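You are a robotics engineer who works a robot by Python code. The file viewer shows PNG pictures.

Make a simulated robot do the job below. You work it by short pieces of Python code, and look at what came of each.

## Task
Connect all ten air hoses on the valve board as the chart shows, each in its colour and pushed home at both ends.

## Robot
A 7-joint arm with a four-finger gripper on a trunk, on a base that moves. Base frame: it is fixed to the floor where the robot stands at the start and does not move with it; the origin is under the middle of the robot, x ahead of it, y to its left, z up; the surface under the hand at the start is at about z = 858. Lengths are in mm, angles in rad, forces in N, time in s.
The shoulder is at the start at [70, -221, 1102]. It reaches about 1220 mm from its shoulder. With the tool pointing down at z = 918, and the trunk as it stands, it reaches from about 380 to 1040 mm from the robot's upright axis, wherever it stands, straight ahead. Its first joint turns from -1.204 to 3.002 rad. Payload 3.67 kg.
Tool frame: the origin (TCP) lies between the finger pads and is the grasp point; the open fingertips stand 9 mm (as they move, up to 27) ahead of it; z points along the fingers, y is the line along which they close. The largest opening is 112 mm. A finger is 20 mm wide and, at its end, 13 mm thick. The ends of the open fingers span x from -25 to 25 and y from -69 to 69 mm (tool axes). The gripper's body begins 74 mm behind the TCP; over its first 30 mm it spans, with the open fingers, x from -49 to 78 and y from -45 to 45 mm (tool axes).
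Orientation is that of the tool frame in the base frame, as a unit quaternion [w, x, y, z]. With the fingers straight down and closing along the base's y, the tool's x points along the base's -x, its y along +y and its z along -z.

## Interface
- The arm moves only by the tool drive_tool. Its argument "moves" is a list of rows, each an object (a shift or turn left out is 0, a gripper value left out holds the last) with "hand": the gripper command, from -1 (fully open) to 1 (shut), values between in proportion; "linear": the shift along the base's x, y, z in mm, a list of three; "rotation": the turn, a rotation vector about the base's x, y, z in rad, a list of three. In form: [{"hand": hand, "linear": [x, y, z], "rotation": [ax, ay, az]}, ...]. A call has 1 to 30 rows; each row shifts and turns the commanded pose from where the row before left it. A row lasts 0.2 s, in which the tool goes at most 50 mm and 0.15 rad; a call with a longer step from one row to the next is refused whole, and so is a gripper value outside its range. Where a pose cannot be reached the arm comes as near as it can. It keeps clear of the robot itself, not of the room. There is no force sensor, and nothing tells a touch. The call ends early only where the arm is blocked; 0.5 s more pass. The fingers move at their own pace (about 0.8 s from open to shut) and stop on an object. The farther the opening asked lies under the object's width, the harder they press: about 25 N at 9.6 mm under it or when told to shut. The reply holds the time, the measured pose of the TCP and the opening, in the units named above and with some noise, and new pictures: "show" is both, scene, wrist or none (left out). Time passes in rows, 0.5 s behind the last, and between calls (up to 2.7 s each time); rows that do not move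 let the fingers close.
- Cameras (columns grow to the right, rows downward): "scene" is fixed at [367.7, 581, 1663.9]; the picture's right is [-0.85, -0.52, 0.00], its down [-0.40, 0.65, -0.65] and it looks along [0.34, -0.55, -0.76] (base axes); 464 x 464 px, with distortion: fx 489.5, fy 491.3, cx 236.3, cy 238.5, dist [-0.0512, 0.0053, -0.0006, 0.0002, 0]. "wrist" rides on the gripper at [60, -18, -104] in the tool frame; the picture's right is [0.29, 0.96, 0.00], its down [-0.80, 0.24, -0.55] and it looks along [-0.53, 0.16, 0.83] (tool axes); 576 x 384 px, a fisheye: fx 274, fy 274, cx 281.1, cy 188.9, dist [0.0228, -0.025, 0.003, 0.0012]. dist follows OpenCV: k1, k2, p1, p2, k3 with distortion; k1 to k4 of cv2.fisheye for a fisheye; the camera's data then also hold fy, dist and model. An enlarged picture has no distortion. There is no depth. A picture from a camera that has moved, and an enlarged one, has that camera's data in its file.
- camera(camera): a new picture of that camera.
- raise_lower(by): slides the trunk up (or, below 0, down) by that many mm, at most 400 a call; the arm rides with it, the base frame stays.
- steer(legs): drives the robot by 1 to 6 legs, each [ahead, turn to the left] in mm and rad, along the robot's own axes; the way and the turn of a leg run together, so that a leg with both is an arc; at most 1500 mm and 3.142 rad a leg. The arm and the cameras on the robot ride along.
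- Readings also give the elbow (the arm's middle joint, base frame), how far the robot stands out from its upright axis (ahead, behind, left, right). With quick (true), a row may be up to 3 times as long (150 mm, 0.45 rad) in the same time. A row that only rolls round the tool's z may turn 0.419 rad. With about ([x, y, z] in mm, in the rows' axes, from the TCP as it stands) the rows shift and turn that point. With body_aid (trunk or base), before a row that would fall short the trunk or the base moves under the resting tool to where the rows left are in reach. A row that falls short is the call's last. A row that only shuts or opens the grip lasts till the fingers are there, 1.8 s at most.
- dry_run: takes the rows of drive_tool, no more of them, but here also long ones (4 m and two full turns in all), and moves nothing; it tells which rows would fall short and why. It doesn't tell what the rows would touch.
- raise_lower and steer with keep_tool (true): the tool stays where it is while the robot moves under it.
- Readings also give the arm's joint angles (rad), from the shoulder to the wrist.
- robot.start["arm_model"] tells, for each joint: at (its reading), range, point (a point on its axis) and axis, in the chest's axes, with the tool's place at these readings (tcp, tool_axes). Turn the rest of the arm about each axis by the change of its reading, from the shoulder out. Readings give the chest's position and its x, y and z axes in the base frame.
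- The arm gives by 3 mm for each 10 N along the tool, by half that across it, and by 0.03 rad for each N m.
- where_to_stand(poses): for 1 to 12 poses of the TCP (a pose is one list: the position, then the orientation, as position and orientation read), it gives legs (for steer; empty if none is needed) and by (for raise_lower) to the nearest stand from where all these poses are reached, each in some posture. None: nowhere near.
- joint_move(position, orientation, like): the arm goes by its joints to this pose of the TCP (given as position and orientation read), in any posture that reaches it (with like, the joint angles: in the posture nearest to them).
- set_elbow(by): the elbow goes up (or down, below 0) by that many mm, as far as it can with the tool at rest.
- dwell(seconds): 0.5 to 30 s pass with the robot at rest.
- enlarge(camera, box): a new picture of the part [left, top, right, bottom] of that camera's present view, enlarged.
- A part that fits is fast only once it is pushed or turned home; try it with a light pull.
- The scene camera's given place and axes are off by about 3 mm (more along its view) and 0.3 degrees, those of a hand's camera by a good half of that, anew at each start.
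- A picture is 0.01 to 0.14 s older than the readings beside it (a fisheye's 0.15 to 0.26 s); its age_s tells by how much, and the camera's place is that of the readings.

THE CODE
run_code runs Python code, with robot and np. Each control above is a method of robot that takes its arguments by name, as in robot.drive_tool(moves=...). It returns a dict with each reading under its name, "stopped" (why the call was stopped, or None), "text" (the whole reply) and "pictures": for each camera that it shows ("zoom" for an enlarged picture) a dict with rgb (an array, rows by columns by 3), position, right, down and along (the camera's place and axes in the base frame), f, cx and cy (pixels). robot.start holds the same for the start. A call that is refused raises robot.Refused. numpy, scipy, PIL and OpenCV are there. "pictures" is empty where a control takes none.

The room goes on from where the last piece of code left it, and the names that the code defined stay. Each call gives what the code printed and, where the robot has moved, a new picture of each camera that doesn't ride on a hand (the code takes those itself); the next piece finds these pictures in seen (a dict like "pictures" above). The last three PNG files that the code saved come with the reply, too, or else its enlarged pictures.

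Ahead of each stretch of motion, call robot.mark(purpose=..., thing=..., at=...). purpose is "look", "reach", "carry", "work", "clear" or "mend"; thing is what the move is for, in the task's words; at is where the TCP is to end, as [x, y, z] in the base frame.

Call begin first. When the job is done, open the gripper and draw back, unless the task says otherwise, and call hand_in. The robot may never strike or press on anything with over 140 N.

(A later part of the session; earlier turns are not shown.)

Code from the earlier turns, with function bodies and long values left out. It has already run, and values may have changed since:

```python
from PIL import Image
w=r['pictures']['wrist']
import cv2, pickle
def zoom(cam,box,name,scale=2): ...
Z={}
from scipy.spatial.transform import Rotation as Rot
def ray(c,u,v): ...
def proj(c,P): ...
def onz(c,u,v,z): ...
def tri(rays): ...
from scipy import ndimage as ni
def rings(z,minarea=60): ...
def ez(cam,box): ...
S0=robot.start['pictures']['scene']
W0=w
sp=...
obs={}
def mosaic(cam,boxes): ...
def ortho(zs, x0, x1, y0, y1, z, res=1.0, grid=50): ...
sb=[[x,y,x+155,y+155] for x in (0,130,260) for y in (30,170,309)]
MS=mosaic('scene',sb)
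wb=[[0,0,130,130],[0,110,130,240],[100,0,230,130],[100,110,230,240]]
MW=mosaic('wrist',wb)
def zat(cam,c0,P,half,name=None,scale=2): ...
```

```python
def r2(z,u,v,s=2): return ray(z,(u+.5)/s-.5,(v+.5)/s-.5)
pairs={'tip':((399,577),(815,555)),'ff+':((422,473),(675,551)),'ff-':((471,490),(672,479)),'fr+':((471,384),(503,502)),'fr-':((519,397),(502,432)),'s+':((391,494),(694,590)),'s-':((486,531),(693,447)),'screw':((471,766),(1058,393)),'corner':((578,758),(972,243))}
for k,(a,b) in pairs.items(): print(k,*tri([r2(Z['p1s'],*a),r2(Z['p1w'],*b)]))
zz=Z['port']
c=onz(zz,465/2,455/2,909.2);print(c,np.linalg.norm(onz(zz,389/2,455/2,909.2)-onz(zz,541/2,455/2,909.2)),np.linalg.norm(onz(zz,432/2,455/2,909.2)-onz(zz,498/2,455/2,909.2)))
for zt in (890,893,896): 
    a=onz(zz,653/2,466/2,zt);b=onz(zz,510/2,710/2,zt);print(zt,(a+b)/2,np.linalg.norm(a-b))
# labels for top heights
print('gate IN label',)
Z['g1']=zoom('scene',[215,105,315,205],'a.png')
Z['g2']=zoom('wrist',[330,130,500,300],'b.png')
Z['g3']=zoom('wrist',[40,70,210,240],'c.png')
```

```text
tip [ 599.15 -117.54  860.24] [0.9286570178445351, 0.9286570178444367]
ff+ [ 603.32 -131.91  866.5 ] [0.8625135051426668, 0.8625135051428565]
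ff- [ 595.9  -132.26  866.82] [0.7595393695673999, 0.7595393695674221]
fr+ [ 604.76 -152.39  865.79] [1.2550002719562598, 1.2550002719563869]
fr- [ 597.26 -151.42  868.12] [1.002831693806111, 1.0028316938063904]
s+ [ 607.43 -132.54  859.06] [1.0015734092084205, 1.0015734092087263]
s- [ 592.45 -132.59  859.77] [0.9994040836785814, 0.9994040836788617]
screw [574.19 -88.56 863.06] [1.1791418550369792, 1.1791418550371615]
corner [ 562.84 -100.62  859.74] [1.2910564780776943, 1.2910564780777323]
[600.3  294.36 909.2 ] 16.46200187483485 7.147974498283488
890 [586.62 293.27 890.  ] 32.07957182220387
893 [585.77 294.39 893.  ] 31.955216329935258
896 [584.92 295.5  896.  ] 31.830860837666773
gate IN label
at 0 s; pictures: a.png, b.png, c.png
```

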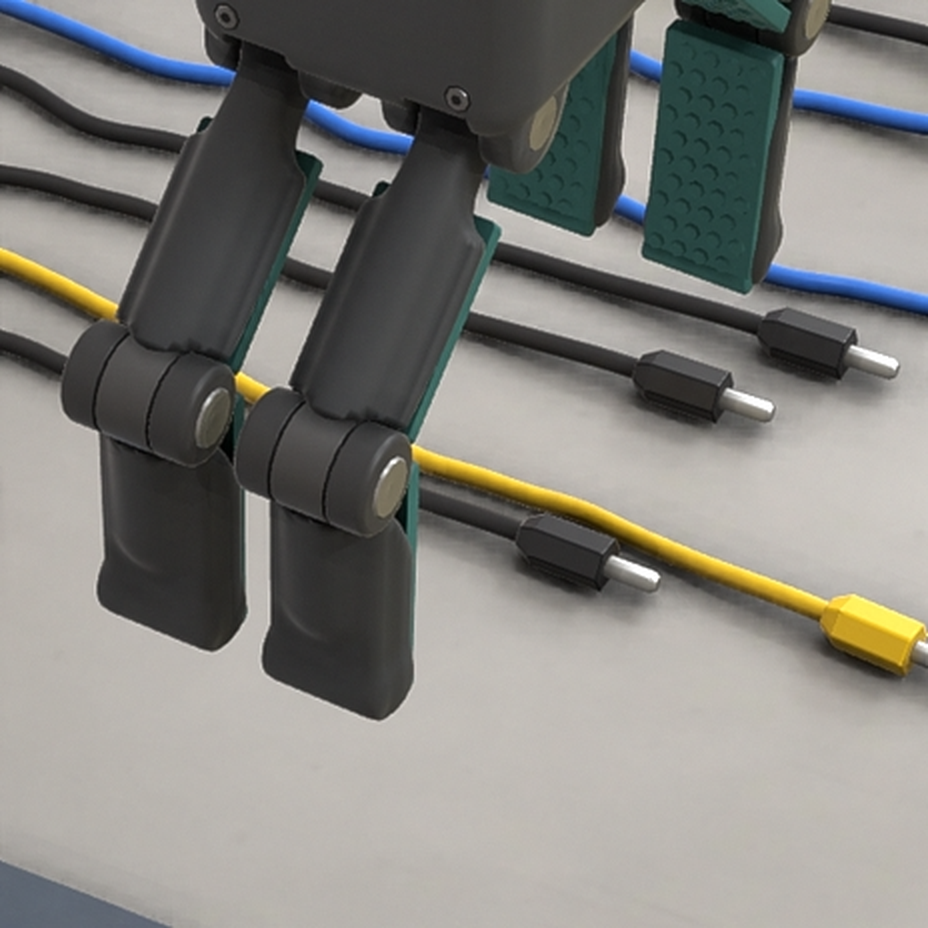

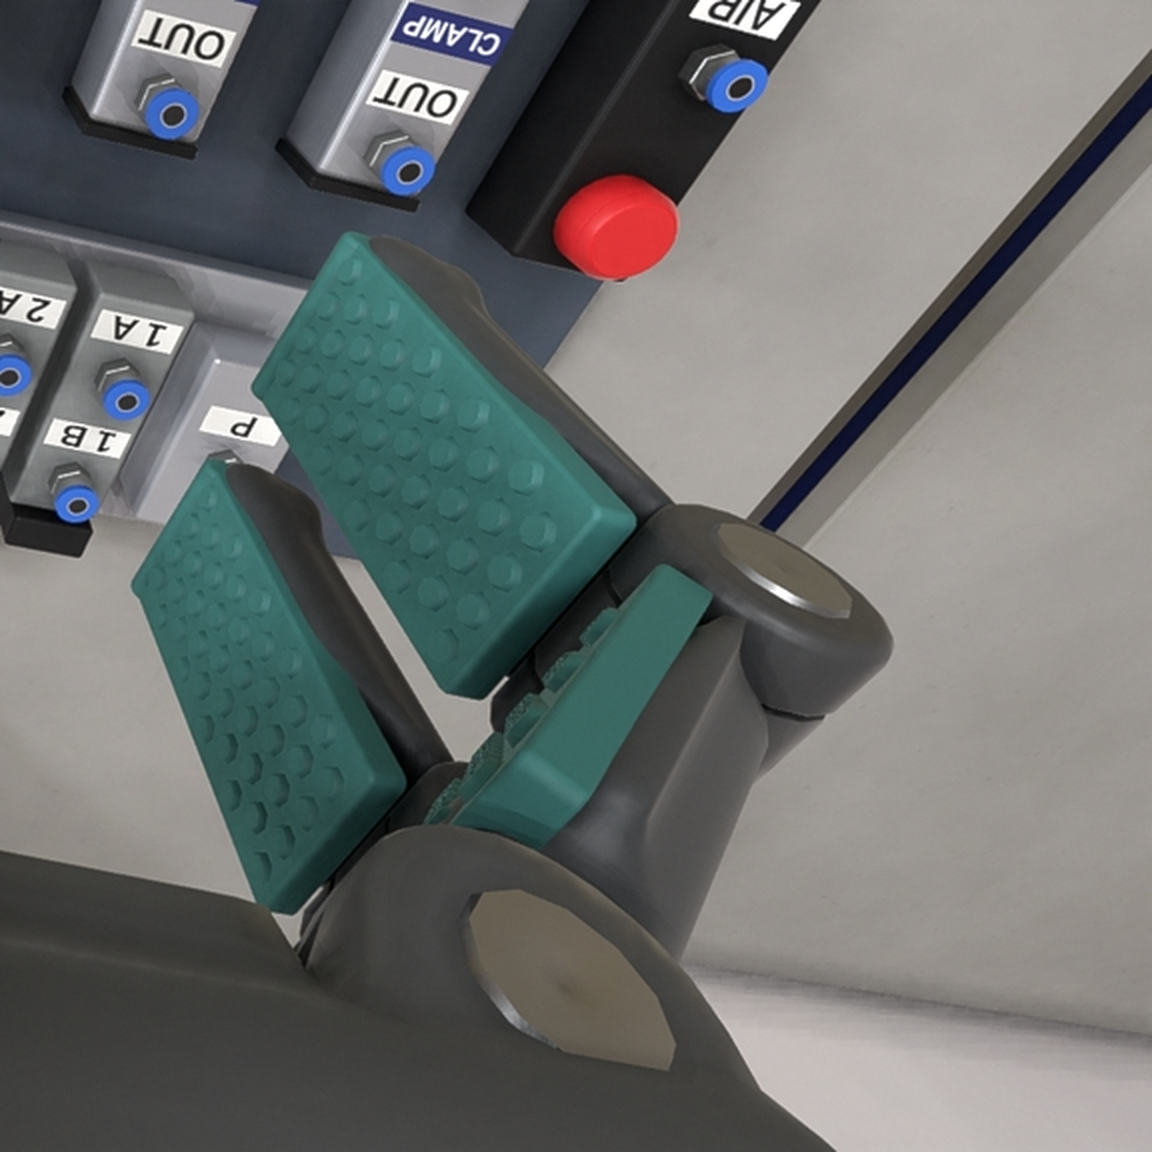

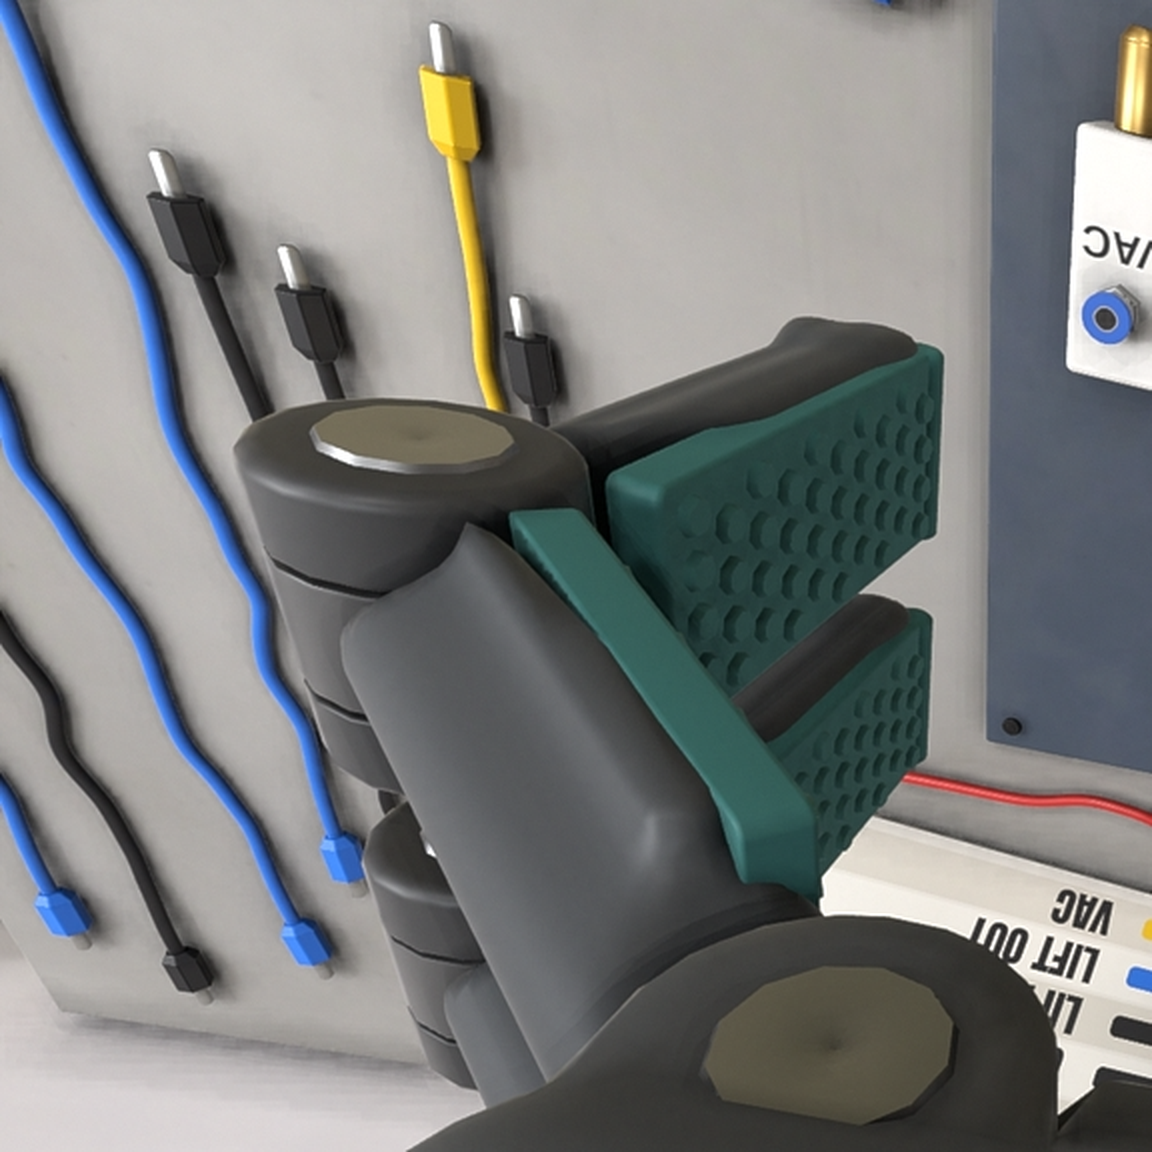

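```python
AM=robot.start['arm_model'];Q0=np.array(AM['at']);AX=np.array(AM['axis'],float);AX/=np.linalg.norm(AX,axis=1)[:,None];PT=np.array(AM['point'],float);RG=np.array(AM['range'])
TA=np.array(AM['tool_axes']).T;TC=np.array(AM['tcp'],float)
def rv(a,t):
    K=np.array([[0,-a[2],a[1]],[a[2],0,-a[0]],[-a[1],a[0],0]]);return np.eye(3)+np.sin(t)*K+(1-np.cos(t))*K@K
def fk(q,chest=np.array([0,0,1100.3]),Rc=np.eye(3)):
    R=Rc.copy();t=np.array(chest,float);pts=[];axs=[]
    for i in range(7):
        pts.append(R@PT[i]+t);axs.append(R@AX[i])
        Ri=rv(AX[i],q[i]-Q0[i]);t=t+R@(PT[i]-Ri@PT[i]);R=R@Ri
    return R@TC+t,R@TA,np.array(pts),np.array(axs)
def ik(p,R,q,chest=np.array([0,0,1100.3]),Rc=np.eye(3),it=80,mid=0.05,mar=0.03):
    q=np.array(q,float)
    for k in range(it):
        pp,RR,pts,axs=fk(q,chest,Rc)
        e=np.r_[(p-pp)/300,Rot.from_matrix(R@RR.T).as_rotvec()]
        if np.linalg.norm(e)<2e-4 and k>3: break
        J=np.r_[np.cross(axs,pp-pts).T/300,axs.T]
        u=(q-RG.mean(1))/(RG[:,1]-RG[:,0])*2
        Wt=np.diag(1/(1+20*u**10))
        Jp=Wt@J.T@np.linalg.inv(J@Wt@J.T+1e-4*np.eye(6))
        dq=Jp@e+(np.eye(7)-Jp@J)@(-mid*u**3)*(k<it-15)
        dq*=min(1,0.3/np.abs(dq).max())
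        q=np.clip(q+dq,RG[:,0]+mar,RG[:,1]-mar)
    return q,np.linalg.norm(e[:3])*300,np.linalg.norm(e[3:])
print(fk(Q0)[:2]);print(fk(Q0)[2])
MW2=mosaic('wrist',[[400,60,576,236],[400,150,576,326]])
Image.fromarray(ortho([W0]+MW2+MS,400,1300,100,900,853,1.0)).save('a.png')
Z['c1']=zoom('scene',[0,190,116,306],'b.png')
Z['c2']=zoom('scene',[300,150,464,464],'c.png')
```

```text
(array([ 632.5,   65.4, 1193.5]), array([[-1.,  0.,  0.],
       [ 0.,  1., -0.],
       [-0., -0., -1.]]))
[[  69.9 -136.  1100.4]
 [  69.9 -221.3 1100.4]
 [ 108.4 -199.6 1250. ]
 [ 229.9 -133.4 1588.7]
 [ 368.1  -64.7 1555.5]
 [ 632.4   65.4 1415. ]
 [ 632.4   65.4 1360. ]]
at 0 s; pictures: a.png, b.png, c.png
```

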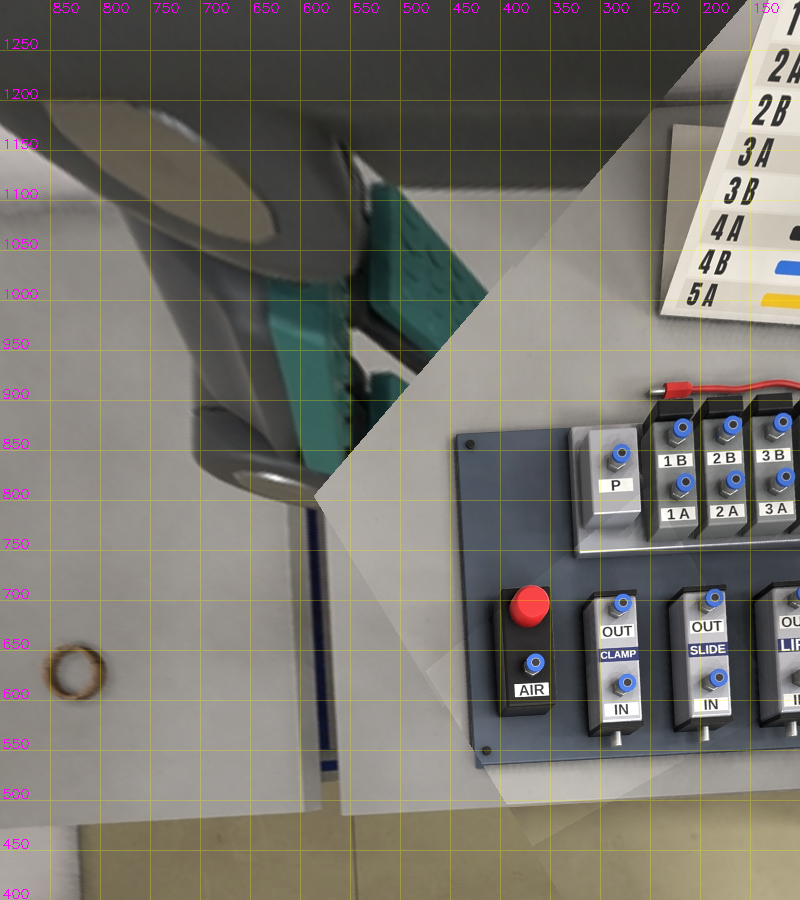

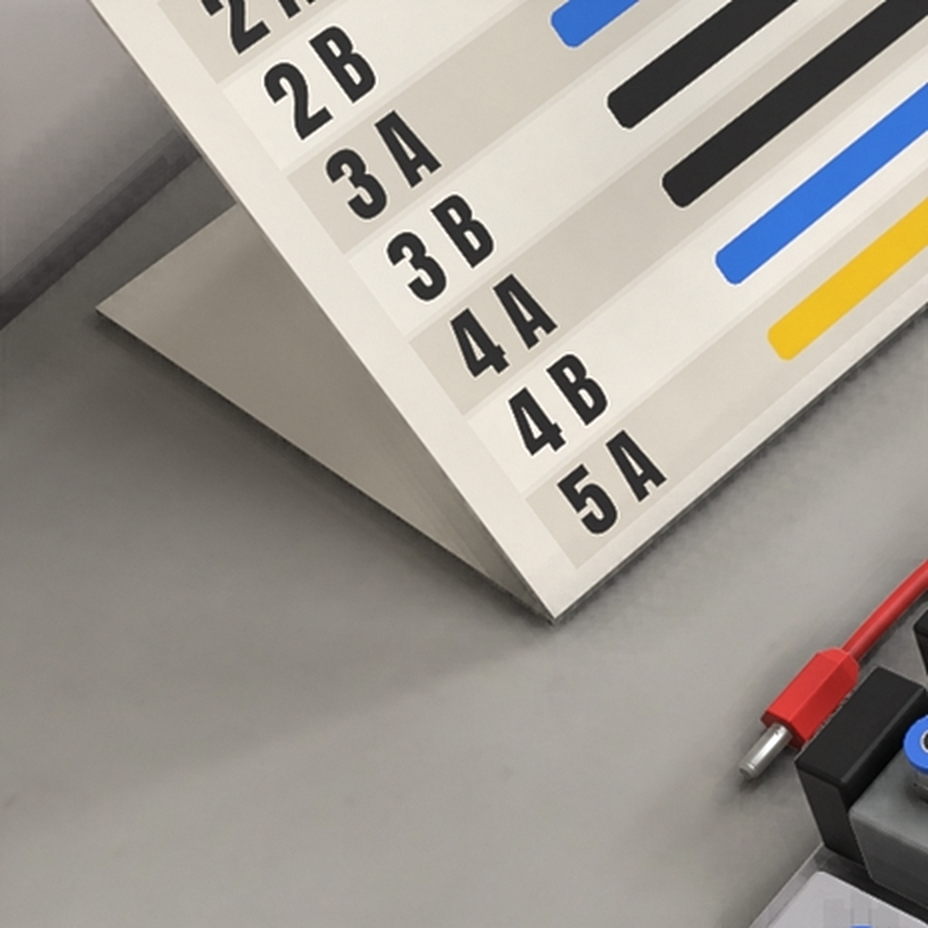

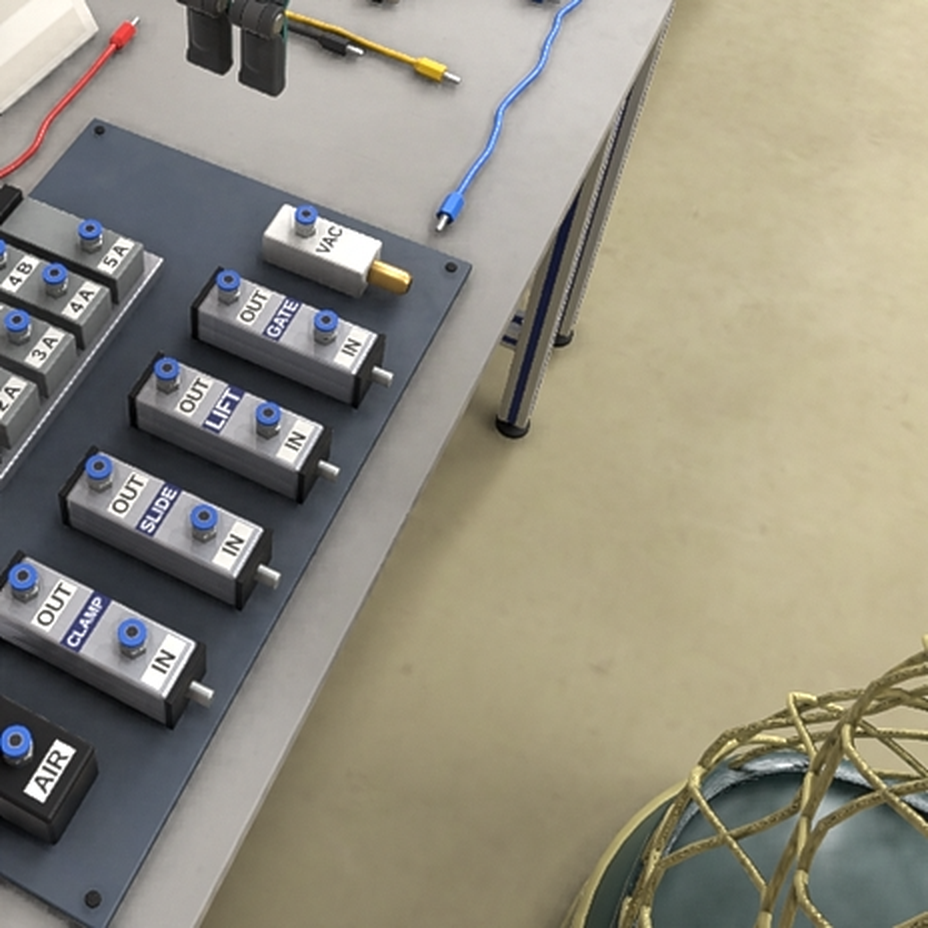

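```python
def Rq(q): return Rot.from_quat([q[1],q[2],q[3],q[0]]).as_matrix()
def qR(R):
    x,y,z,w_=Rot.from_matrix(R).as_quat();return [float(w_),float(x),float(y),float(z)]
CP=np.array([60,-18,-104.])
def nrm(v): v=np.array(v,float);return v/np.linalg.norm(v)
R0=Rq(robot.start['orientation']);P0=np.array(robot.start['position'])
MC=R0.T@np.array([W0['right'],W0['down'],W0['along']]).T
print(np.round(MC,4).tolist(),R0.T@(W0['position']-P0))
def toolpt(z,u,v,y,s=2):
    o,d=r2(z,u,v,s);o=R0.T@(o-P0);d=R0.T@d;return o+d*(y-o[1])/d[1]
for uv in [(347,235),(252,385),(212,462),(131,582),(598,515),(445,688),(372,778),(262,905)]: print(toolpt(Z['g2'],*uv,55.85))
for uv in [(943,352),(936,535),(932,618),(926,757),(662,492)]: print(toolpt(Z['g3'],*uv,-55.85))
def Rgrip(p,n,a=65):
    p=nrm(p);n=np.array(n,float);n=nrm(n-p*(n@p));a=np.radians(a)
    z=np.sin(a)*p+np.cos(a)*n;x=np.cos(a)*p-np.sin(a)*n
    return np.c_[x,np.cross(z,x),z]
def az(d): return np.array([np.cos(np.radians(d)),np.sin(np.radians(d)),0])
DN=np.array([0,0,-1.])
def Rpick(d,a=65): return Rgrip(az(d),DN,a)
def Rins(L,a=65): return Rgrip(DN,-az(L),a)
rng=np.random.default_rng(0)
def best(p,R,chest,n=12):
    o=[]
    for i in range(n):
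        q0=Q0.copy() if i==0 else rng.uniform(RG[:,0],RG[:,1])*0.8
        q,e,er=ik(np.array(p,float),R,q0,chest)
        if e<1 and er<.01: o.append(q)
    return o
for nm,p,R in [('pick blue',[600,-160,890],Rpick(90)),('far',[1150,-300,890],Rpick(0)),('near',[760,-300,890],Rpick(180)),('3A +x',[800,152,950],Rins(0)),('1B +x',[850,247,950],Rins(0)),('clampIN -x',[580,294,950],Rins(180)),('edge',[520,150,890],Rpick(180,45)),('hang',[480,150,750],Rins(180,45))]:
    for cz in (1100,1350):
        o=best(p,R,np.array([0,0,cz]),6);print(nm,cz,len(o),o[0] if o else None)
```

```text
[[0.2881, -0.7964, -0.5318], [0.9576, 0.239, 0.1609], [-0.001, -0.5556, 0.8314]] [  60.31  -20.   -103.88]
[21.22 55.85 16.83]
[ 0.87 55.85 17.35]
[-9.72 55.85 16.04]
[-31.01  55.85  17.43]
[ 21.8   55.85 -31.33]
[  2.2   55.85 -30.95]
[ -9.22  55.85 -31.25]
[-28.65  55.85 -31.12]
[ 27.93 -55.85  -3.28]
[ 10.38 -55.85  -3.06]
[  1.32 -55.85  -3.17]
[-15.98 -55.85  -3.18]
[ 29.07 -55.85 -44.47]
pick blue 1100 3 [ 2.4   0.42 -0.03  2.1   1.02 -0.97  0.38]
pick blue 1350 3 [ 1.86  0.49  0.13  1.85  1.07 -0.89  0.12]
far 1100 5 [ 1.72  0.55  1.    1.1  -2.55 -0.42 -1.63]
far 1350 3 [ 1.5  -0.09 -0.48  0.76 -0.24  0.41 -2.44]
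near 1100 0 None
near 1350 3 [ 1.51  0.04 -0.15  0.69  0.04 -1.96 -0.13]
3A +x 1100 2 [ 1.8   0.04  1.24  1.03 -0.85 -1.69 -2.22]
3A +x 1350 3 [ 1.57 -0.03  1.05  0.93  2.23  1.45  0.81]
1B +x 1100 2 [ 1.7  -0.3   1.26  0.43  2.22  1.87  0.74]
1B +x 1350 0 None
clampIN -x 1100 4 [ 2.24 -0.14  1.13  1.84 -1.46 -1.06  1.9 ]
clampIN -x 1350 4 [ 1.68 -0.14  1.08  1.77  1.14  1.23 -1.07]
edge 1100 5 [ 2.2  -0.09  0.69  1.71 -0.04 -1.26  0.71]
edge 1350 6 [ 1.76 -0.11  0.65  1.53 -0.31 -1.08  0.75]
hang 1100 4 [ 1.89 -0.16  0.91  2.27  0.85  1.48 -0.52]
hang 1350 4 [ 1.36 -0.13  0.71  1.93  0.45  1.54 -0.59]
at 0 s; pictures: none, as the robot has not moved
```

```python
for i in range(3):
    r=robot.camera(camera='wrist');print({k:v for k,v in r.items() if k not in('pictures','text')},r['pictures']['wrist']['position'],np.round(r['pictures']['wrist']['along'],4).tolist())
print(r['text'])
d=robot.dry_run(moves=[{'linear':[0,-200,-250],'rotation':[0,0,-1.57]},{'rotation':[1.13,0,0]}]);print(d)
```

```text
{'stopped': None, 'taken': ''} [ 572.1   45.2 1298.3] [0.5301, 0.1609, -0.8325]
{'stopped': None, 'taken': ''} [ 572.1   45.2 1298.3] [0.5301, 0.1609, -0.8325]
{'stopped': None, 'taken': ''} [ 572.1   45.2 1298.3] [0.5301, 0.1609, -0.8325]
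taken
{'stopped': None, 'text': 'every row is in reach', 'every row is in reach': '', 'pictures': {}}
at 0 s; pictures: scene
```

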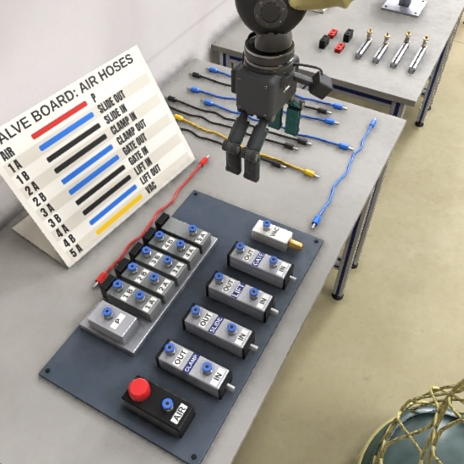

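```python
from scipy.spatial.transform import Slerp
ST={'p':P0.copy(),'R':np.diag([-1.,1,-1]),'hand':-1.0,'r':robot.start}
LOG=[]
def hgap(g): return 1-g/56.
ZT=27.
def Fgrip(a=65,n0=5,tf=10.5):
    a=np.radians(a);p=np.array([np.cos(a),0,np.sin(a)]);n=np.array([-np.sin(a),0,np.cos(a)])
    return np.array([-25,0,ZT])-n0*n+tf*p
def plan(wps,F=np.zeros(3),smooth=True,start=None):
    # wps: (point of F in base, R, hand or None, mm per row)
    p0,Rr,h=(ST['p'],ST['R'],ST['hand']) if start is None else start
    f=p0+Rr@F;Fs=[f];Qs=[Rr];Hs=[h]
    for wp in wps:
        f1,R1=np.array(wp[0],float),(wp[1] if wp[1] is not None else Rr)
        h1=wp[2] if len(wp)>2 and wp[2] is not None else h
        v=wp[3] if len(wp)>3 else 45
        w_=Rot.from_matrix(R1@Rr.T).as_rotvec();ang=np.linalg.norm(w_)
        n=int(max(1,np.ceil(max((np.linalg.norm(f1-f)+ang*np.linalg.norm(F))/v,ang/0.14))))
        for i in range(1,n+1):
            s=i/n;Fs.append(f+(f1-f)*s);Qs.append(Rot.from_rotvec(w_*s).as_matrix()@Rr);Hs.append(h+(h1-h)*s)
        f,Rr,h=f1,R1,h1
    if smooth and len(Fs)>2:
        Fp=[Fs[0]]+Fs+[Fs[-1]];Qp=[Qs[0]]+Qs+[Qs[-1]]
        F2=[Fs[0]];Q2=[Qs[0]]
        for i in range(1,len(Fp)-1):
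            F2.append(.2*Fp[i-1]+.6*Fp[i]+.2*Fp[i+1]);Q2.append(Rot.from_matrix(np.array(Qp[i-1:i+2])).mean([.2,.6,.2]).as_matrix())
        Fs=F2+[Fs[-1]];Qs=Q2+[Qs[-1]];Hs=[Hs[0]]+Hs+[Hs[-1]]
    Ps=[f_-R_@F for f_,R_ in zip(Fs,Qs)]
    rows=[{'hand':float(Hs[i]),'linear':(Ps[i]-Ps[i-1]).tolist(),'rotation':Rot.from_matrix(Qs[i]@Qs[i-1].T).as_rotvec().tolist()} for i in range(1,len(Ps))]
    return rows,Ps,Qs,Hs
def dry(rows):
    k=int(np.ceil(len(rows)/30))
    if k>1:
        rr=[]
        for i in range(0,len(rows),k):
            g=rows[i:i+k];R_=Rot.identity()
            for x in g: R_=Rot.from_rotvec(x['rotation'])*R_
            rr.append({'linear':np.sum([x['linear'] for x in g],0).tolist(),'rotation':R_.as_rotvec().tolist()})
        rows=rr
    return robot.dry_run(moves=rows)['text']
def meas(): r=ST['r'];return np.array(r['position']),Rq(r['orientation'])
def report():
    r=ST['r'];p,R=meas()
    print('t',r['time'],'pos',p,'err',p-ST['p'],'rot err mrad',Rot.from_matrix(R@ST['R'].T).as_rotvec()*1000,'gap',r['finger_gap'],'q',np.array(r['joint angles']),'chest',r['chest position'],'stop',r['stopped'])
def go(wps,F=np.zeros(3),smooth=True,check=True,quiet=False):
    rows,Ps,Qs,Hs=plan(wps,F,smooth)
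    if check:
        t=dry(rows)
        if 'every row' not in t: print('DRY:',t);raise RuntimeError('not in reach')
    for i in range(0,len(rows),30):
        r=robot.drive_tool(moves=rows[i:i+30]);ST['r']=r;j=min(i+30,len(rows))
        ST['p'],ST['R'],ST['hand']=Ps[j],Qs[j],Hs[j]
        if r['stopped']: print(r['text']);report();raise RuntimeError('stopped')
    if not quiet: print(len(rows),'rows');report()
def grip(h,n=1):
    r=robot.drive_tool(moves=[{'hand':float(h)}]*n);ST['r']=r;ST['hand']=h;report()
def wpic(name=None,scale=2):
    c=robot.camera(camera='wrist')['pictures']['wrist']
    if name: Image.fromarray(c['rgb']).resize((576*scale,384*scale),Image.LANCZOS).save(name)
    return c
F=Fgrip()
pd=nrm([-1.0,15+20,0]);dpl=np.degrees(np.arctan2(pd[1],pd[0]));print(dpl)
Fpl=np.array([600,-132.3,859.7])
pre=Fpl+np.array([0,-15,45])
robot.mark(purpose='reach',thing='blue hose plug',at=(Fpl-Rpick(dpl)@F).tolist())
go([(pre,Rpick(dpl),hgap(32))],F)
W1=wpic('a.png')
```

```text
91.63657704161672
16 rows
t 4.3 pos [ 600.7 -172.   935.1] err [ 0.   -0.31  1.33] rot err mrad [-0.07  2.91 -1.56] gap 32.5 q [ 2.48  0.66  0.1   2.1   0.69 -0.84  0.69] chest [0.2, 0.1, 1100.0] stop None
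at 4 s; pictures: scene, a.png
```

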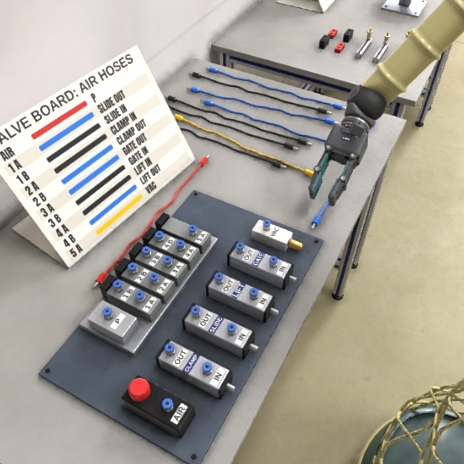

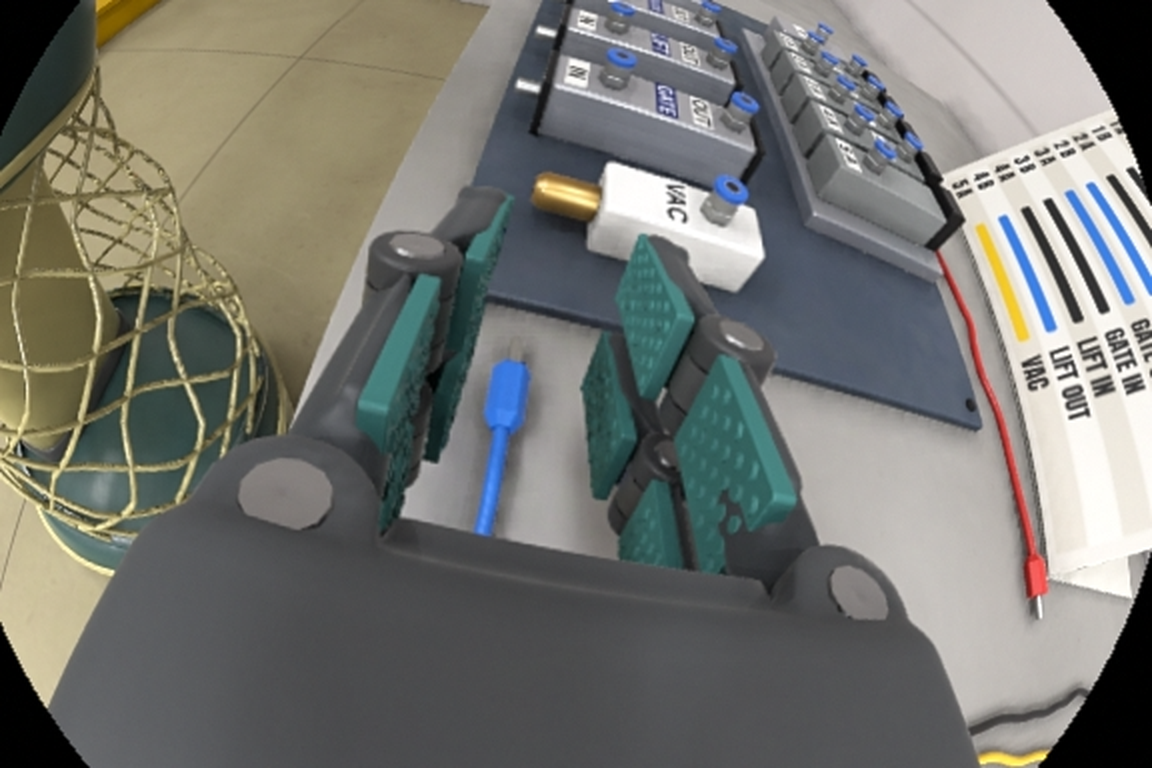

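```python
PORT={k:tri(v)[0] for k,v in obs.items()}
PORT['P']=obs['P'][0][0]+obs['P'][0][1]*(917-obs['P'][0][0][2])/obs['P'][0][1][2]
p1,R1=meas();print(R1.T@(W1['position']-p1),np.round(R1.T@np.array([W1['right'],W1['down'],W1['along']]).T,4).tolist())
Z['a']=zoom('wrist',[200,80,370,250],'a.png')
Z['b']=zoom('wrist',[290,0,460,120],'b.png')
Z['c']=zat('scene',S0,[600,-150,910],40,'c.png')
```

```text
[  59.98  -18.97 -104.79] [[0.2882, -0.7987, -0.5282], [0.9576, 0.2407, 0.1585], [0.0007, -0.5515, 0.8342]]
at 4 s; pictures: a.png, b.png, c.png
```

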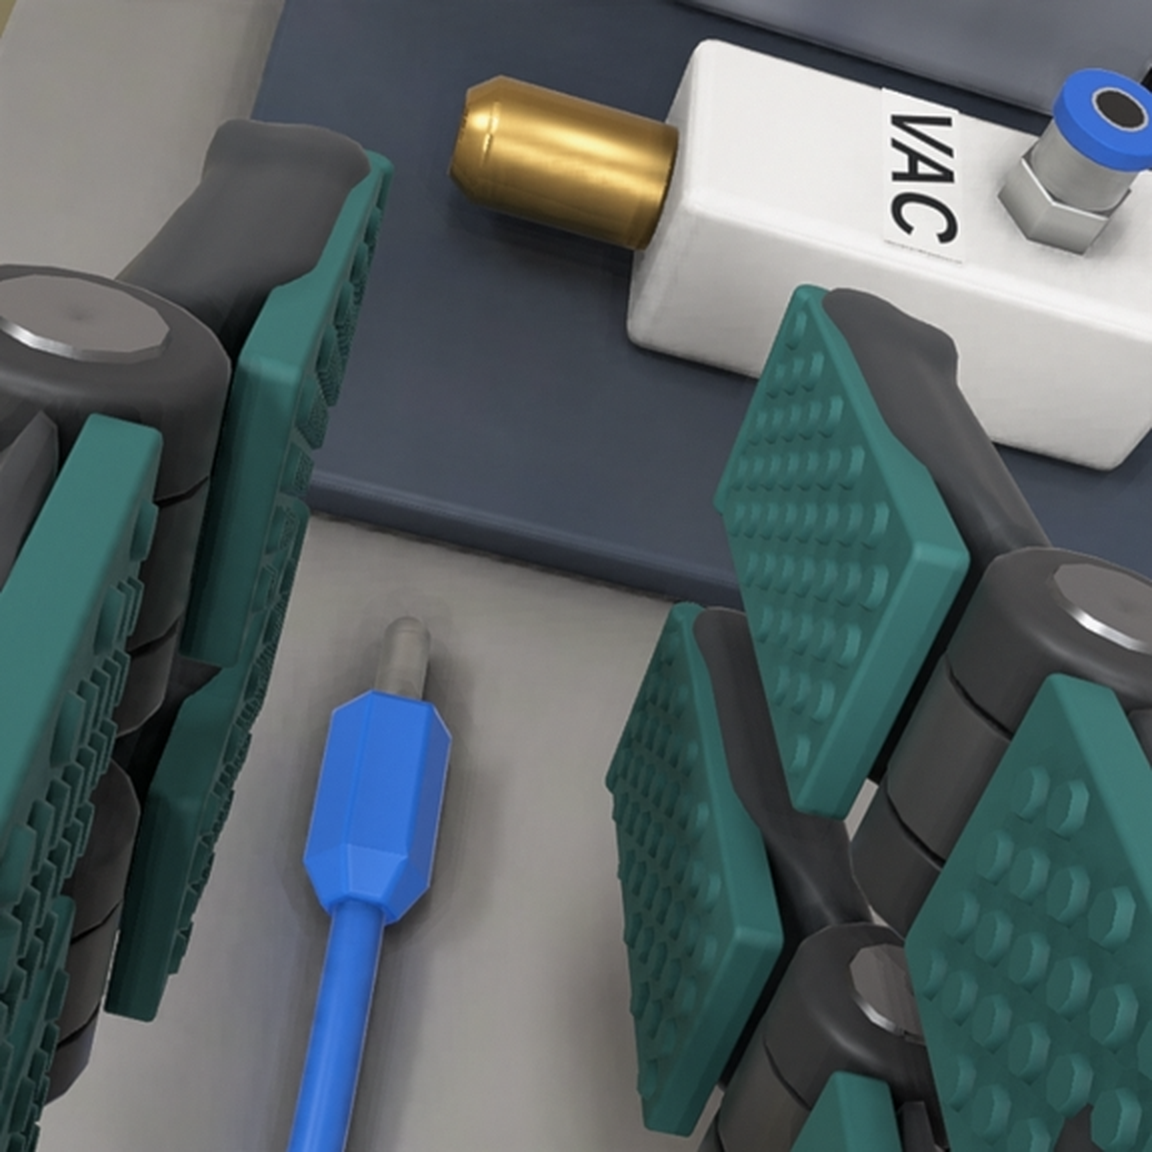

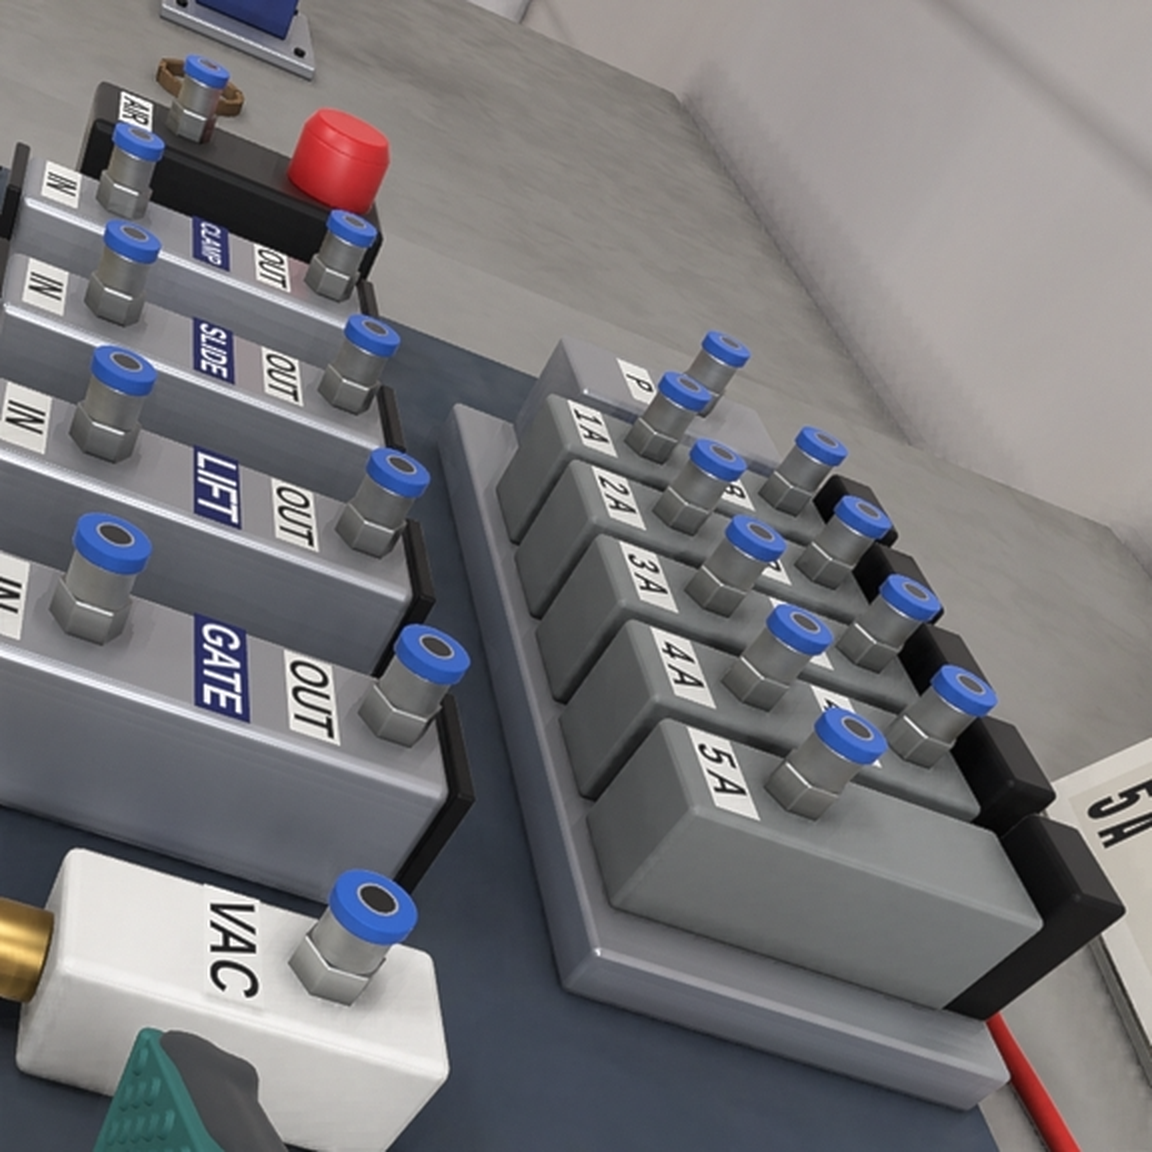

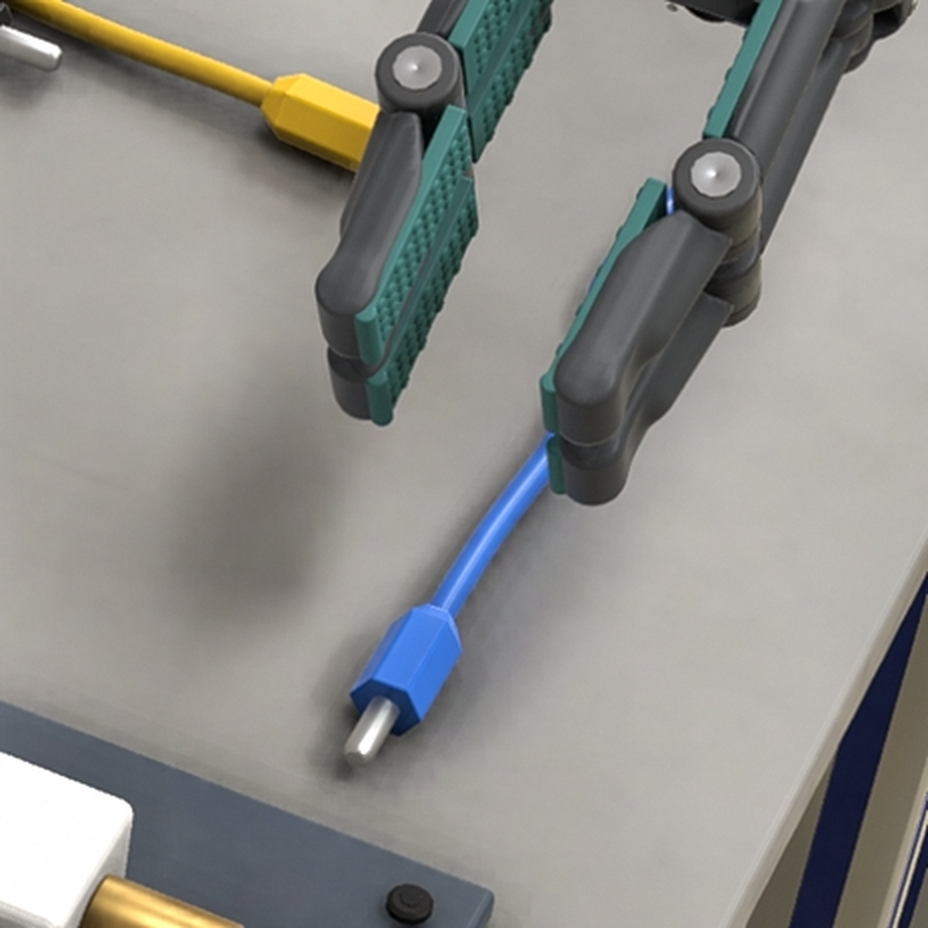

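```python
from scipy.optimize import least_squares
def camM(c):
    M=np.array([c['right'],c['down'],c['along']],float).T;u,_,vt=np.linalg.svd(M);return u@vt
VIEW={};OB=[]
def addview(name,kind,c,reading=None): VIEW[name]=dict(kind=kind,o=np.array(c['position'],float),M=camM(c),rd=reading)
def addob(view,pid,ry,sig=0.0005): OB.append((view,pid,VIEW[view]['M'].T@ry[1],sig))
addview('S','s',S0);addview('W0','w',W0,(P0,R0));addview('W1','w',W1,(p1,R1))
for k,v in obs.items():
    addob('S',k,v[0],0.0003)
    if k!='P': addob('W0',k,v[1])
man={'VAC':(377,898),'GATE OUT':(435,645),'GATE IN':(115,535),'LIFT OUT':(400,464),'LIFT IN':(125,362),'SLIDE OUT':(374,328),'SLIDE IN':(133,234),'CLAMP OUT':(353,221),'CLAMP IN':(139,135),'AIR':(207,64),'5A':(854,729),'4A':(803,623),'3A':(758,533),'2A':(720,454),'1A':(686,385),'P':(728,343),'4B':(967,685),'3B':(914,593),'2B':(864,511),'1B':(823,441)}
rr=rings(Z['b'])
for k,(u,v) in man.items():
    b=min(rr,key=lambda r:np.hypot(r[0]*2-u,r[1]*2-v));dd=np.hypot(b[0]*2+.5-u,b[1]*2+.5-v)
    addob('W1',k,ray(Z['b'],b[0],b[1]) if dd<3 else r2(Z['b'],u,v),0.0008)
for k,(a,b) in pairs.items():
    addob('S',k,r2(Z['p1s'],*a),0.0004);addob('W0',k,r2(Z['p1w'],*b),0.0006)
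for k,uv in {'ff+':(433,703),'ff-':(372,692),'fr+':(406,853),'fr-':(343,845),'s+':(452,739),'s-':(333,712)}.items(): addob('W1',k,r2(Z['a'],*uv),0.002)
CAL={'x':np.zeros(12)}
def corr(kind,o,M,x,dv=None):
    d=x[:6] if kind=='s' else x[6:12]
    if dv is not None: d=d+dv
    return o+M@d[:3],M@Rot.from_rotvec(d[3:]/1000).as_matrix()
def BA(sv=(0.25,0.7),verbose=True):
    ids=sorted({o[1] for o in OB});ids=[i for i in ids if sum(o[1]==i for o in OB)>1];vs=[v for v in VIEW if VIEW[v]['kind']=='w']
    ob=[o for o in OB if o[1] in ids]
    X0=np.array([tri([(VIEW[o[0]]['o'],VIEW[o[0]]['M']@o[2]) for o in ob if o[1]==i])[0] for i in ids])
    vn=list(VIEW);vi=np.array([vn.index(o[0]) for o in ob]);pi=np.array([ids.index(o[1]) for o in ob]);D=np.array([o[2] for o in ob]);sg=np.array([o[3] for o in ob])
    E1=np.cross(D,[0,1,0]);E1/=np.linalg.norm(E1,axis=1)[:,None];E2=np.cross(D,E1)
    pr=np.r_[2,2,4,4,4,4,1.5,1.5,1.5,2.5,2.5,2.5];nv=len(vs)
    def res(x):
        dv=x[12:12+6*nv].reshape(-1,6);X=x[12+6*nv:].reshape(-1,3)
        cs=[corr(VIEW[v]['kind'],VIEW[v]['o'],VIEW[v]['M'],x,dv[vs.index(v)] if v in vs else None) for v in vn]
        O=np.array([c[0] for c in cs])[vi];M=np.array([c[1] for c in cs])[vi]
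        q=np.einsum('nji,nj->ni',M,X[pi]-O);q/=np.linalg.norm(q,axis=1)[:,None]
        return np.r_[(q*E1).sum(1)/sg,(q*E2).sum(1)/sg,x[:12]/pr,(dv/np.r_[[sv[0]]*3,[sv[1]]*3]).ravel()]
    s=least_squares(res,np.r_[CAL['x'],np.zeros(6*nv),X0.ravel()],loss='soft_l1',f_scale=2,x_scale='jac')
    CAL['x']=s.x[:12];CAL['dv']=dict(zip(vs,s.x[12:12+6*nv].reshape(-1,6)));X=dict(zip(ids,s.x[12+6*nv:].reshape(-1,3)))
    r=res(s.x);n=len(ob)
    if verbose:
        C=np.linalg.inv(s.jac.T@s.jac);print('cal',s.x[:12]);print('sd',np.sqrt(np.diag(C))[:12]);print('rms',np.sqrt((r[:2*n]**2).mean()))
        for v in vs[-6:]: print(v,CAL['dv'][v])
    return X
X=BA()
for k,v in X.items(): print(k,v)
```

```text
cal [ 2.31 -0.72  5.14 -3.78 -0.22  0.25  3.81  1.46 -0.19  0.17 -0.76  1.16]
sd [1.71 1.63 3.46 1.68 1.5  1.6  0.88 0.97 1.34 1.29 0.96 1.84]
rms 0.3013786680750008
W0 [-0.    0.   -0.15  0.37 -0.2  -0.02]
W1 [ 0.07  0.03  0.15 -0.36  0.14  0.1 ]
1A [776.68 245.45 920.59]
1B [826.34 248.22 920.59]
2A [779.23 199.9  920.55]
2B [828.74 202.49 920.5 ]
3A [781.66 154.19 920.29]
3B [831.44 156.89 920.28]
4A [784.16 108.58 920.37]
4B [833.77 111.29 920.26]
5A [786.58  62.9  920.24]
AIR [614.   381.02 917.05]
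CLAMP IN [596.74 295.5  912.76]
CLAMP OUT [670.19 299.48 912.84]
GATE IN [610.42  42.47 912.53]
GATE OUT [683.92  46.45 912.47]
LIFT IN [605.91 126.83 912.67]
LIFT OUT [679.35 130.78 912.66]
P [803.37 303.72 920.72]
SLIDE IN [601.28 211.09 912.61]
SLIDE OUT [674.8  215.12 912.74]
VAC [670.6  -38.98 906.34]
corner [561.23 -98.42 857.79]
ff+ [ 602.23 -130.65  862.84]
ff- [ 594.86 -131.26  862.67]
fr+ [ 603.35 -151.15  862.47]
fr- [ 596.21 -151.72  862.06]
s+ [ 606.15 -130.82  856.27]
s- [ 591.2  -131.34  856.12]
screw [572.66 -86.18 861.35]
tip [ 597.87 -115.67  857.59]
at 4 s; pictures: none, as the robot has not moved
```

```python
def cc(c):
    # corrected camera
    kind='s' if np.linalg.norm(np.array(c['position'])-S0['position'])<1 else 'w'
    o,M=corr(kind,np.array(c['position'],float),camM(c),CAL['x']);d=dict(c);d.update(position=o,right=M[:,0],down=M[:,1],along=M[:,2]);return d
PORT={k:X[k] for k in sp}
def tool_of(P,pose): return pose[1].T@(P-pose[0])
za,zc=cc(Z['a']),cc(Z['c'])
# pad tip corners: +y upper outer, -y upper outer, +y lower outer
for nm,a,b in [('+y up outer',(797,288),(377,307)),('-y up outer',(390,160),(541,378)),('+y low outer',(607,783),(391,418)),('knuckle+y',(1125,605),(415,67)),('knuckle-y',(78,315),(716,174))]:
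    P,e=tri([r2(za,*a),r2(zc,*b)]);print(nm,tool_of(P,(p1,R1)),np.round(e,2))
def toolpt2(z,u,v,y,pose,s=2):
    o,d=r2(z,u,v,s);o=pose[1].T@(o-pose[0]);d=pose[1].T@d;return o+d*(y-o[1])/d[1]
for uv in [(797,288),(715,500),(675,607),(607,783),(917,545),(645,1125)]: print(toolpt2(za,*uv,16.6,(p1,R1)))
for uv in [(347,235),(252,385),(212,462),(131,582)]: print(toolpt2(cc(Z['g2']),*uv,55.85,(P0,R0)))
for uv in [(943,352),(936,535),(932,618),(926,757)]: print(toolpt2(cc(Z['g3']),*uv,-55.85,(P0,R0)))
```

```text
+y up outer [24.15 16.19 24.29] [0.33 0.33]
-y up outer [ 24.07 -16.51  25.82] [0.23 0.23]
+y low outer [-25.48  16.46  25.59] [0.16 0.16]
knuckle+y [ 25.1   29.57 -21.41] [0.29 0.29]
knuckle-y [ 25.12 -29.18 -21.83] [0.21 0.21]
[23.21 16.6  27.4 ]
[ 3.96 16.6  27.4 ]
[-6.61 16.6  26.9 ]
[-26.33  16.6   26.83]
[ 25.12  16.6  -21.34]
[-22.07  16.6  -21.  ]
[23.2  55.85  9.64]
[ 3.87 55.85 10.18]
[-6.19 55.85  8.96]
[-26.43  55.85  10.33]
[ 24.5  -55.85   6.74]
[  5.08 -55.85   6.91]
[ -4.95 -55.85   6.75]
[-24.06 -55.85   6.67]
at 4 s; pictures: none, as the robot has not moved
```

```python
ZT=26.2;F=Fgrip(65,5.3,10.5);print(F)
Fpl=np.array([598.7,-131,856.5]);dpl=93
go([(Fpl+[0,-2,10],Rpick(dpl),hgap(28),25),(Fpl,None,hgap(26),10)],F)
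W2=wpic();Z['a']=zoom('wrist',[220,100,350,230],'a.png')
Z['c']=zat('scene',S0,[600,-140,865],30,'c.png')
p,R=meas();print(R.T@(W2['position']-p),ST['R'].T@(W2['position']-ST['p']))
```

```text
[-15.76   0.    33.48]
6 rows
t 6.1 pos [ 599.8 -154.3  884.9] err [-0.14  0.35 -0.03] rot err mrad [-1.26  1.46  0.57] gap 25.6 q [ 2.35  0.66  0.17  2.08  0.7  -0.79  0.62] chest [0.3, 0.1, 1100.0] stop None
[  59.37  -17.88 -103.13] [  59.64  -17.82 -102.74]
at 6 s; pictures: scene, a.png, c.png
```

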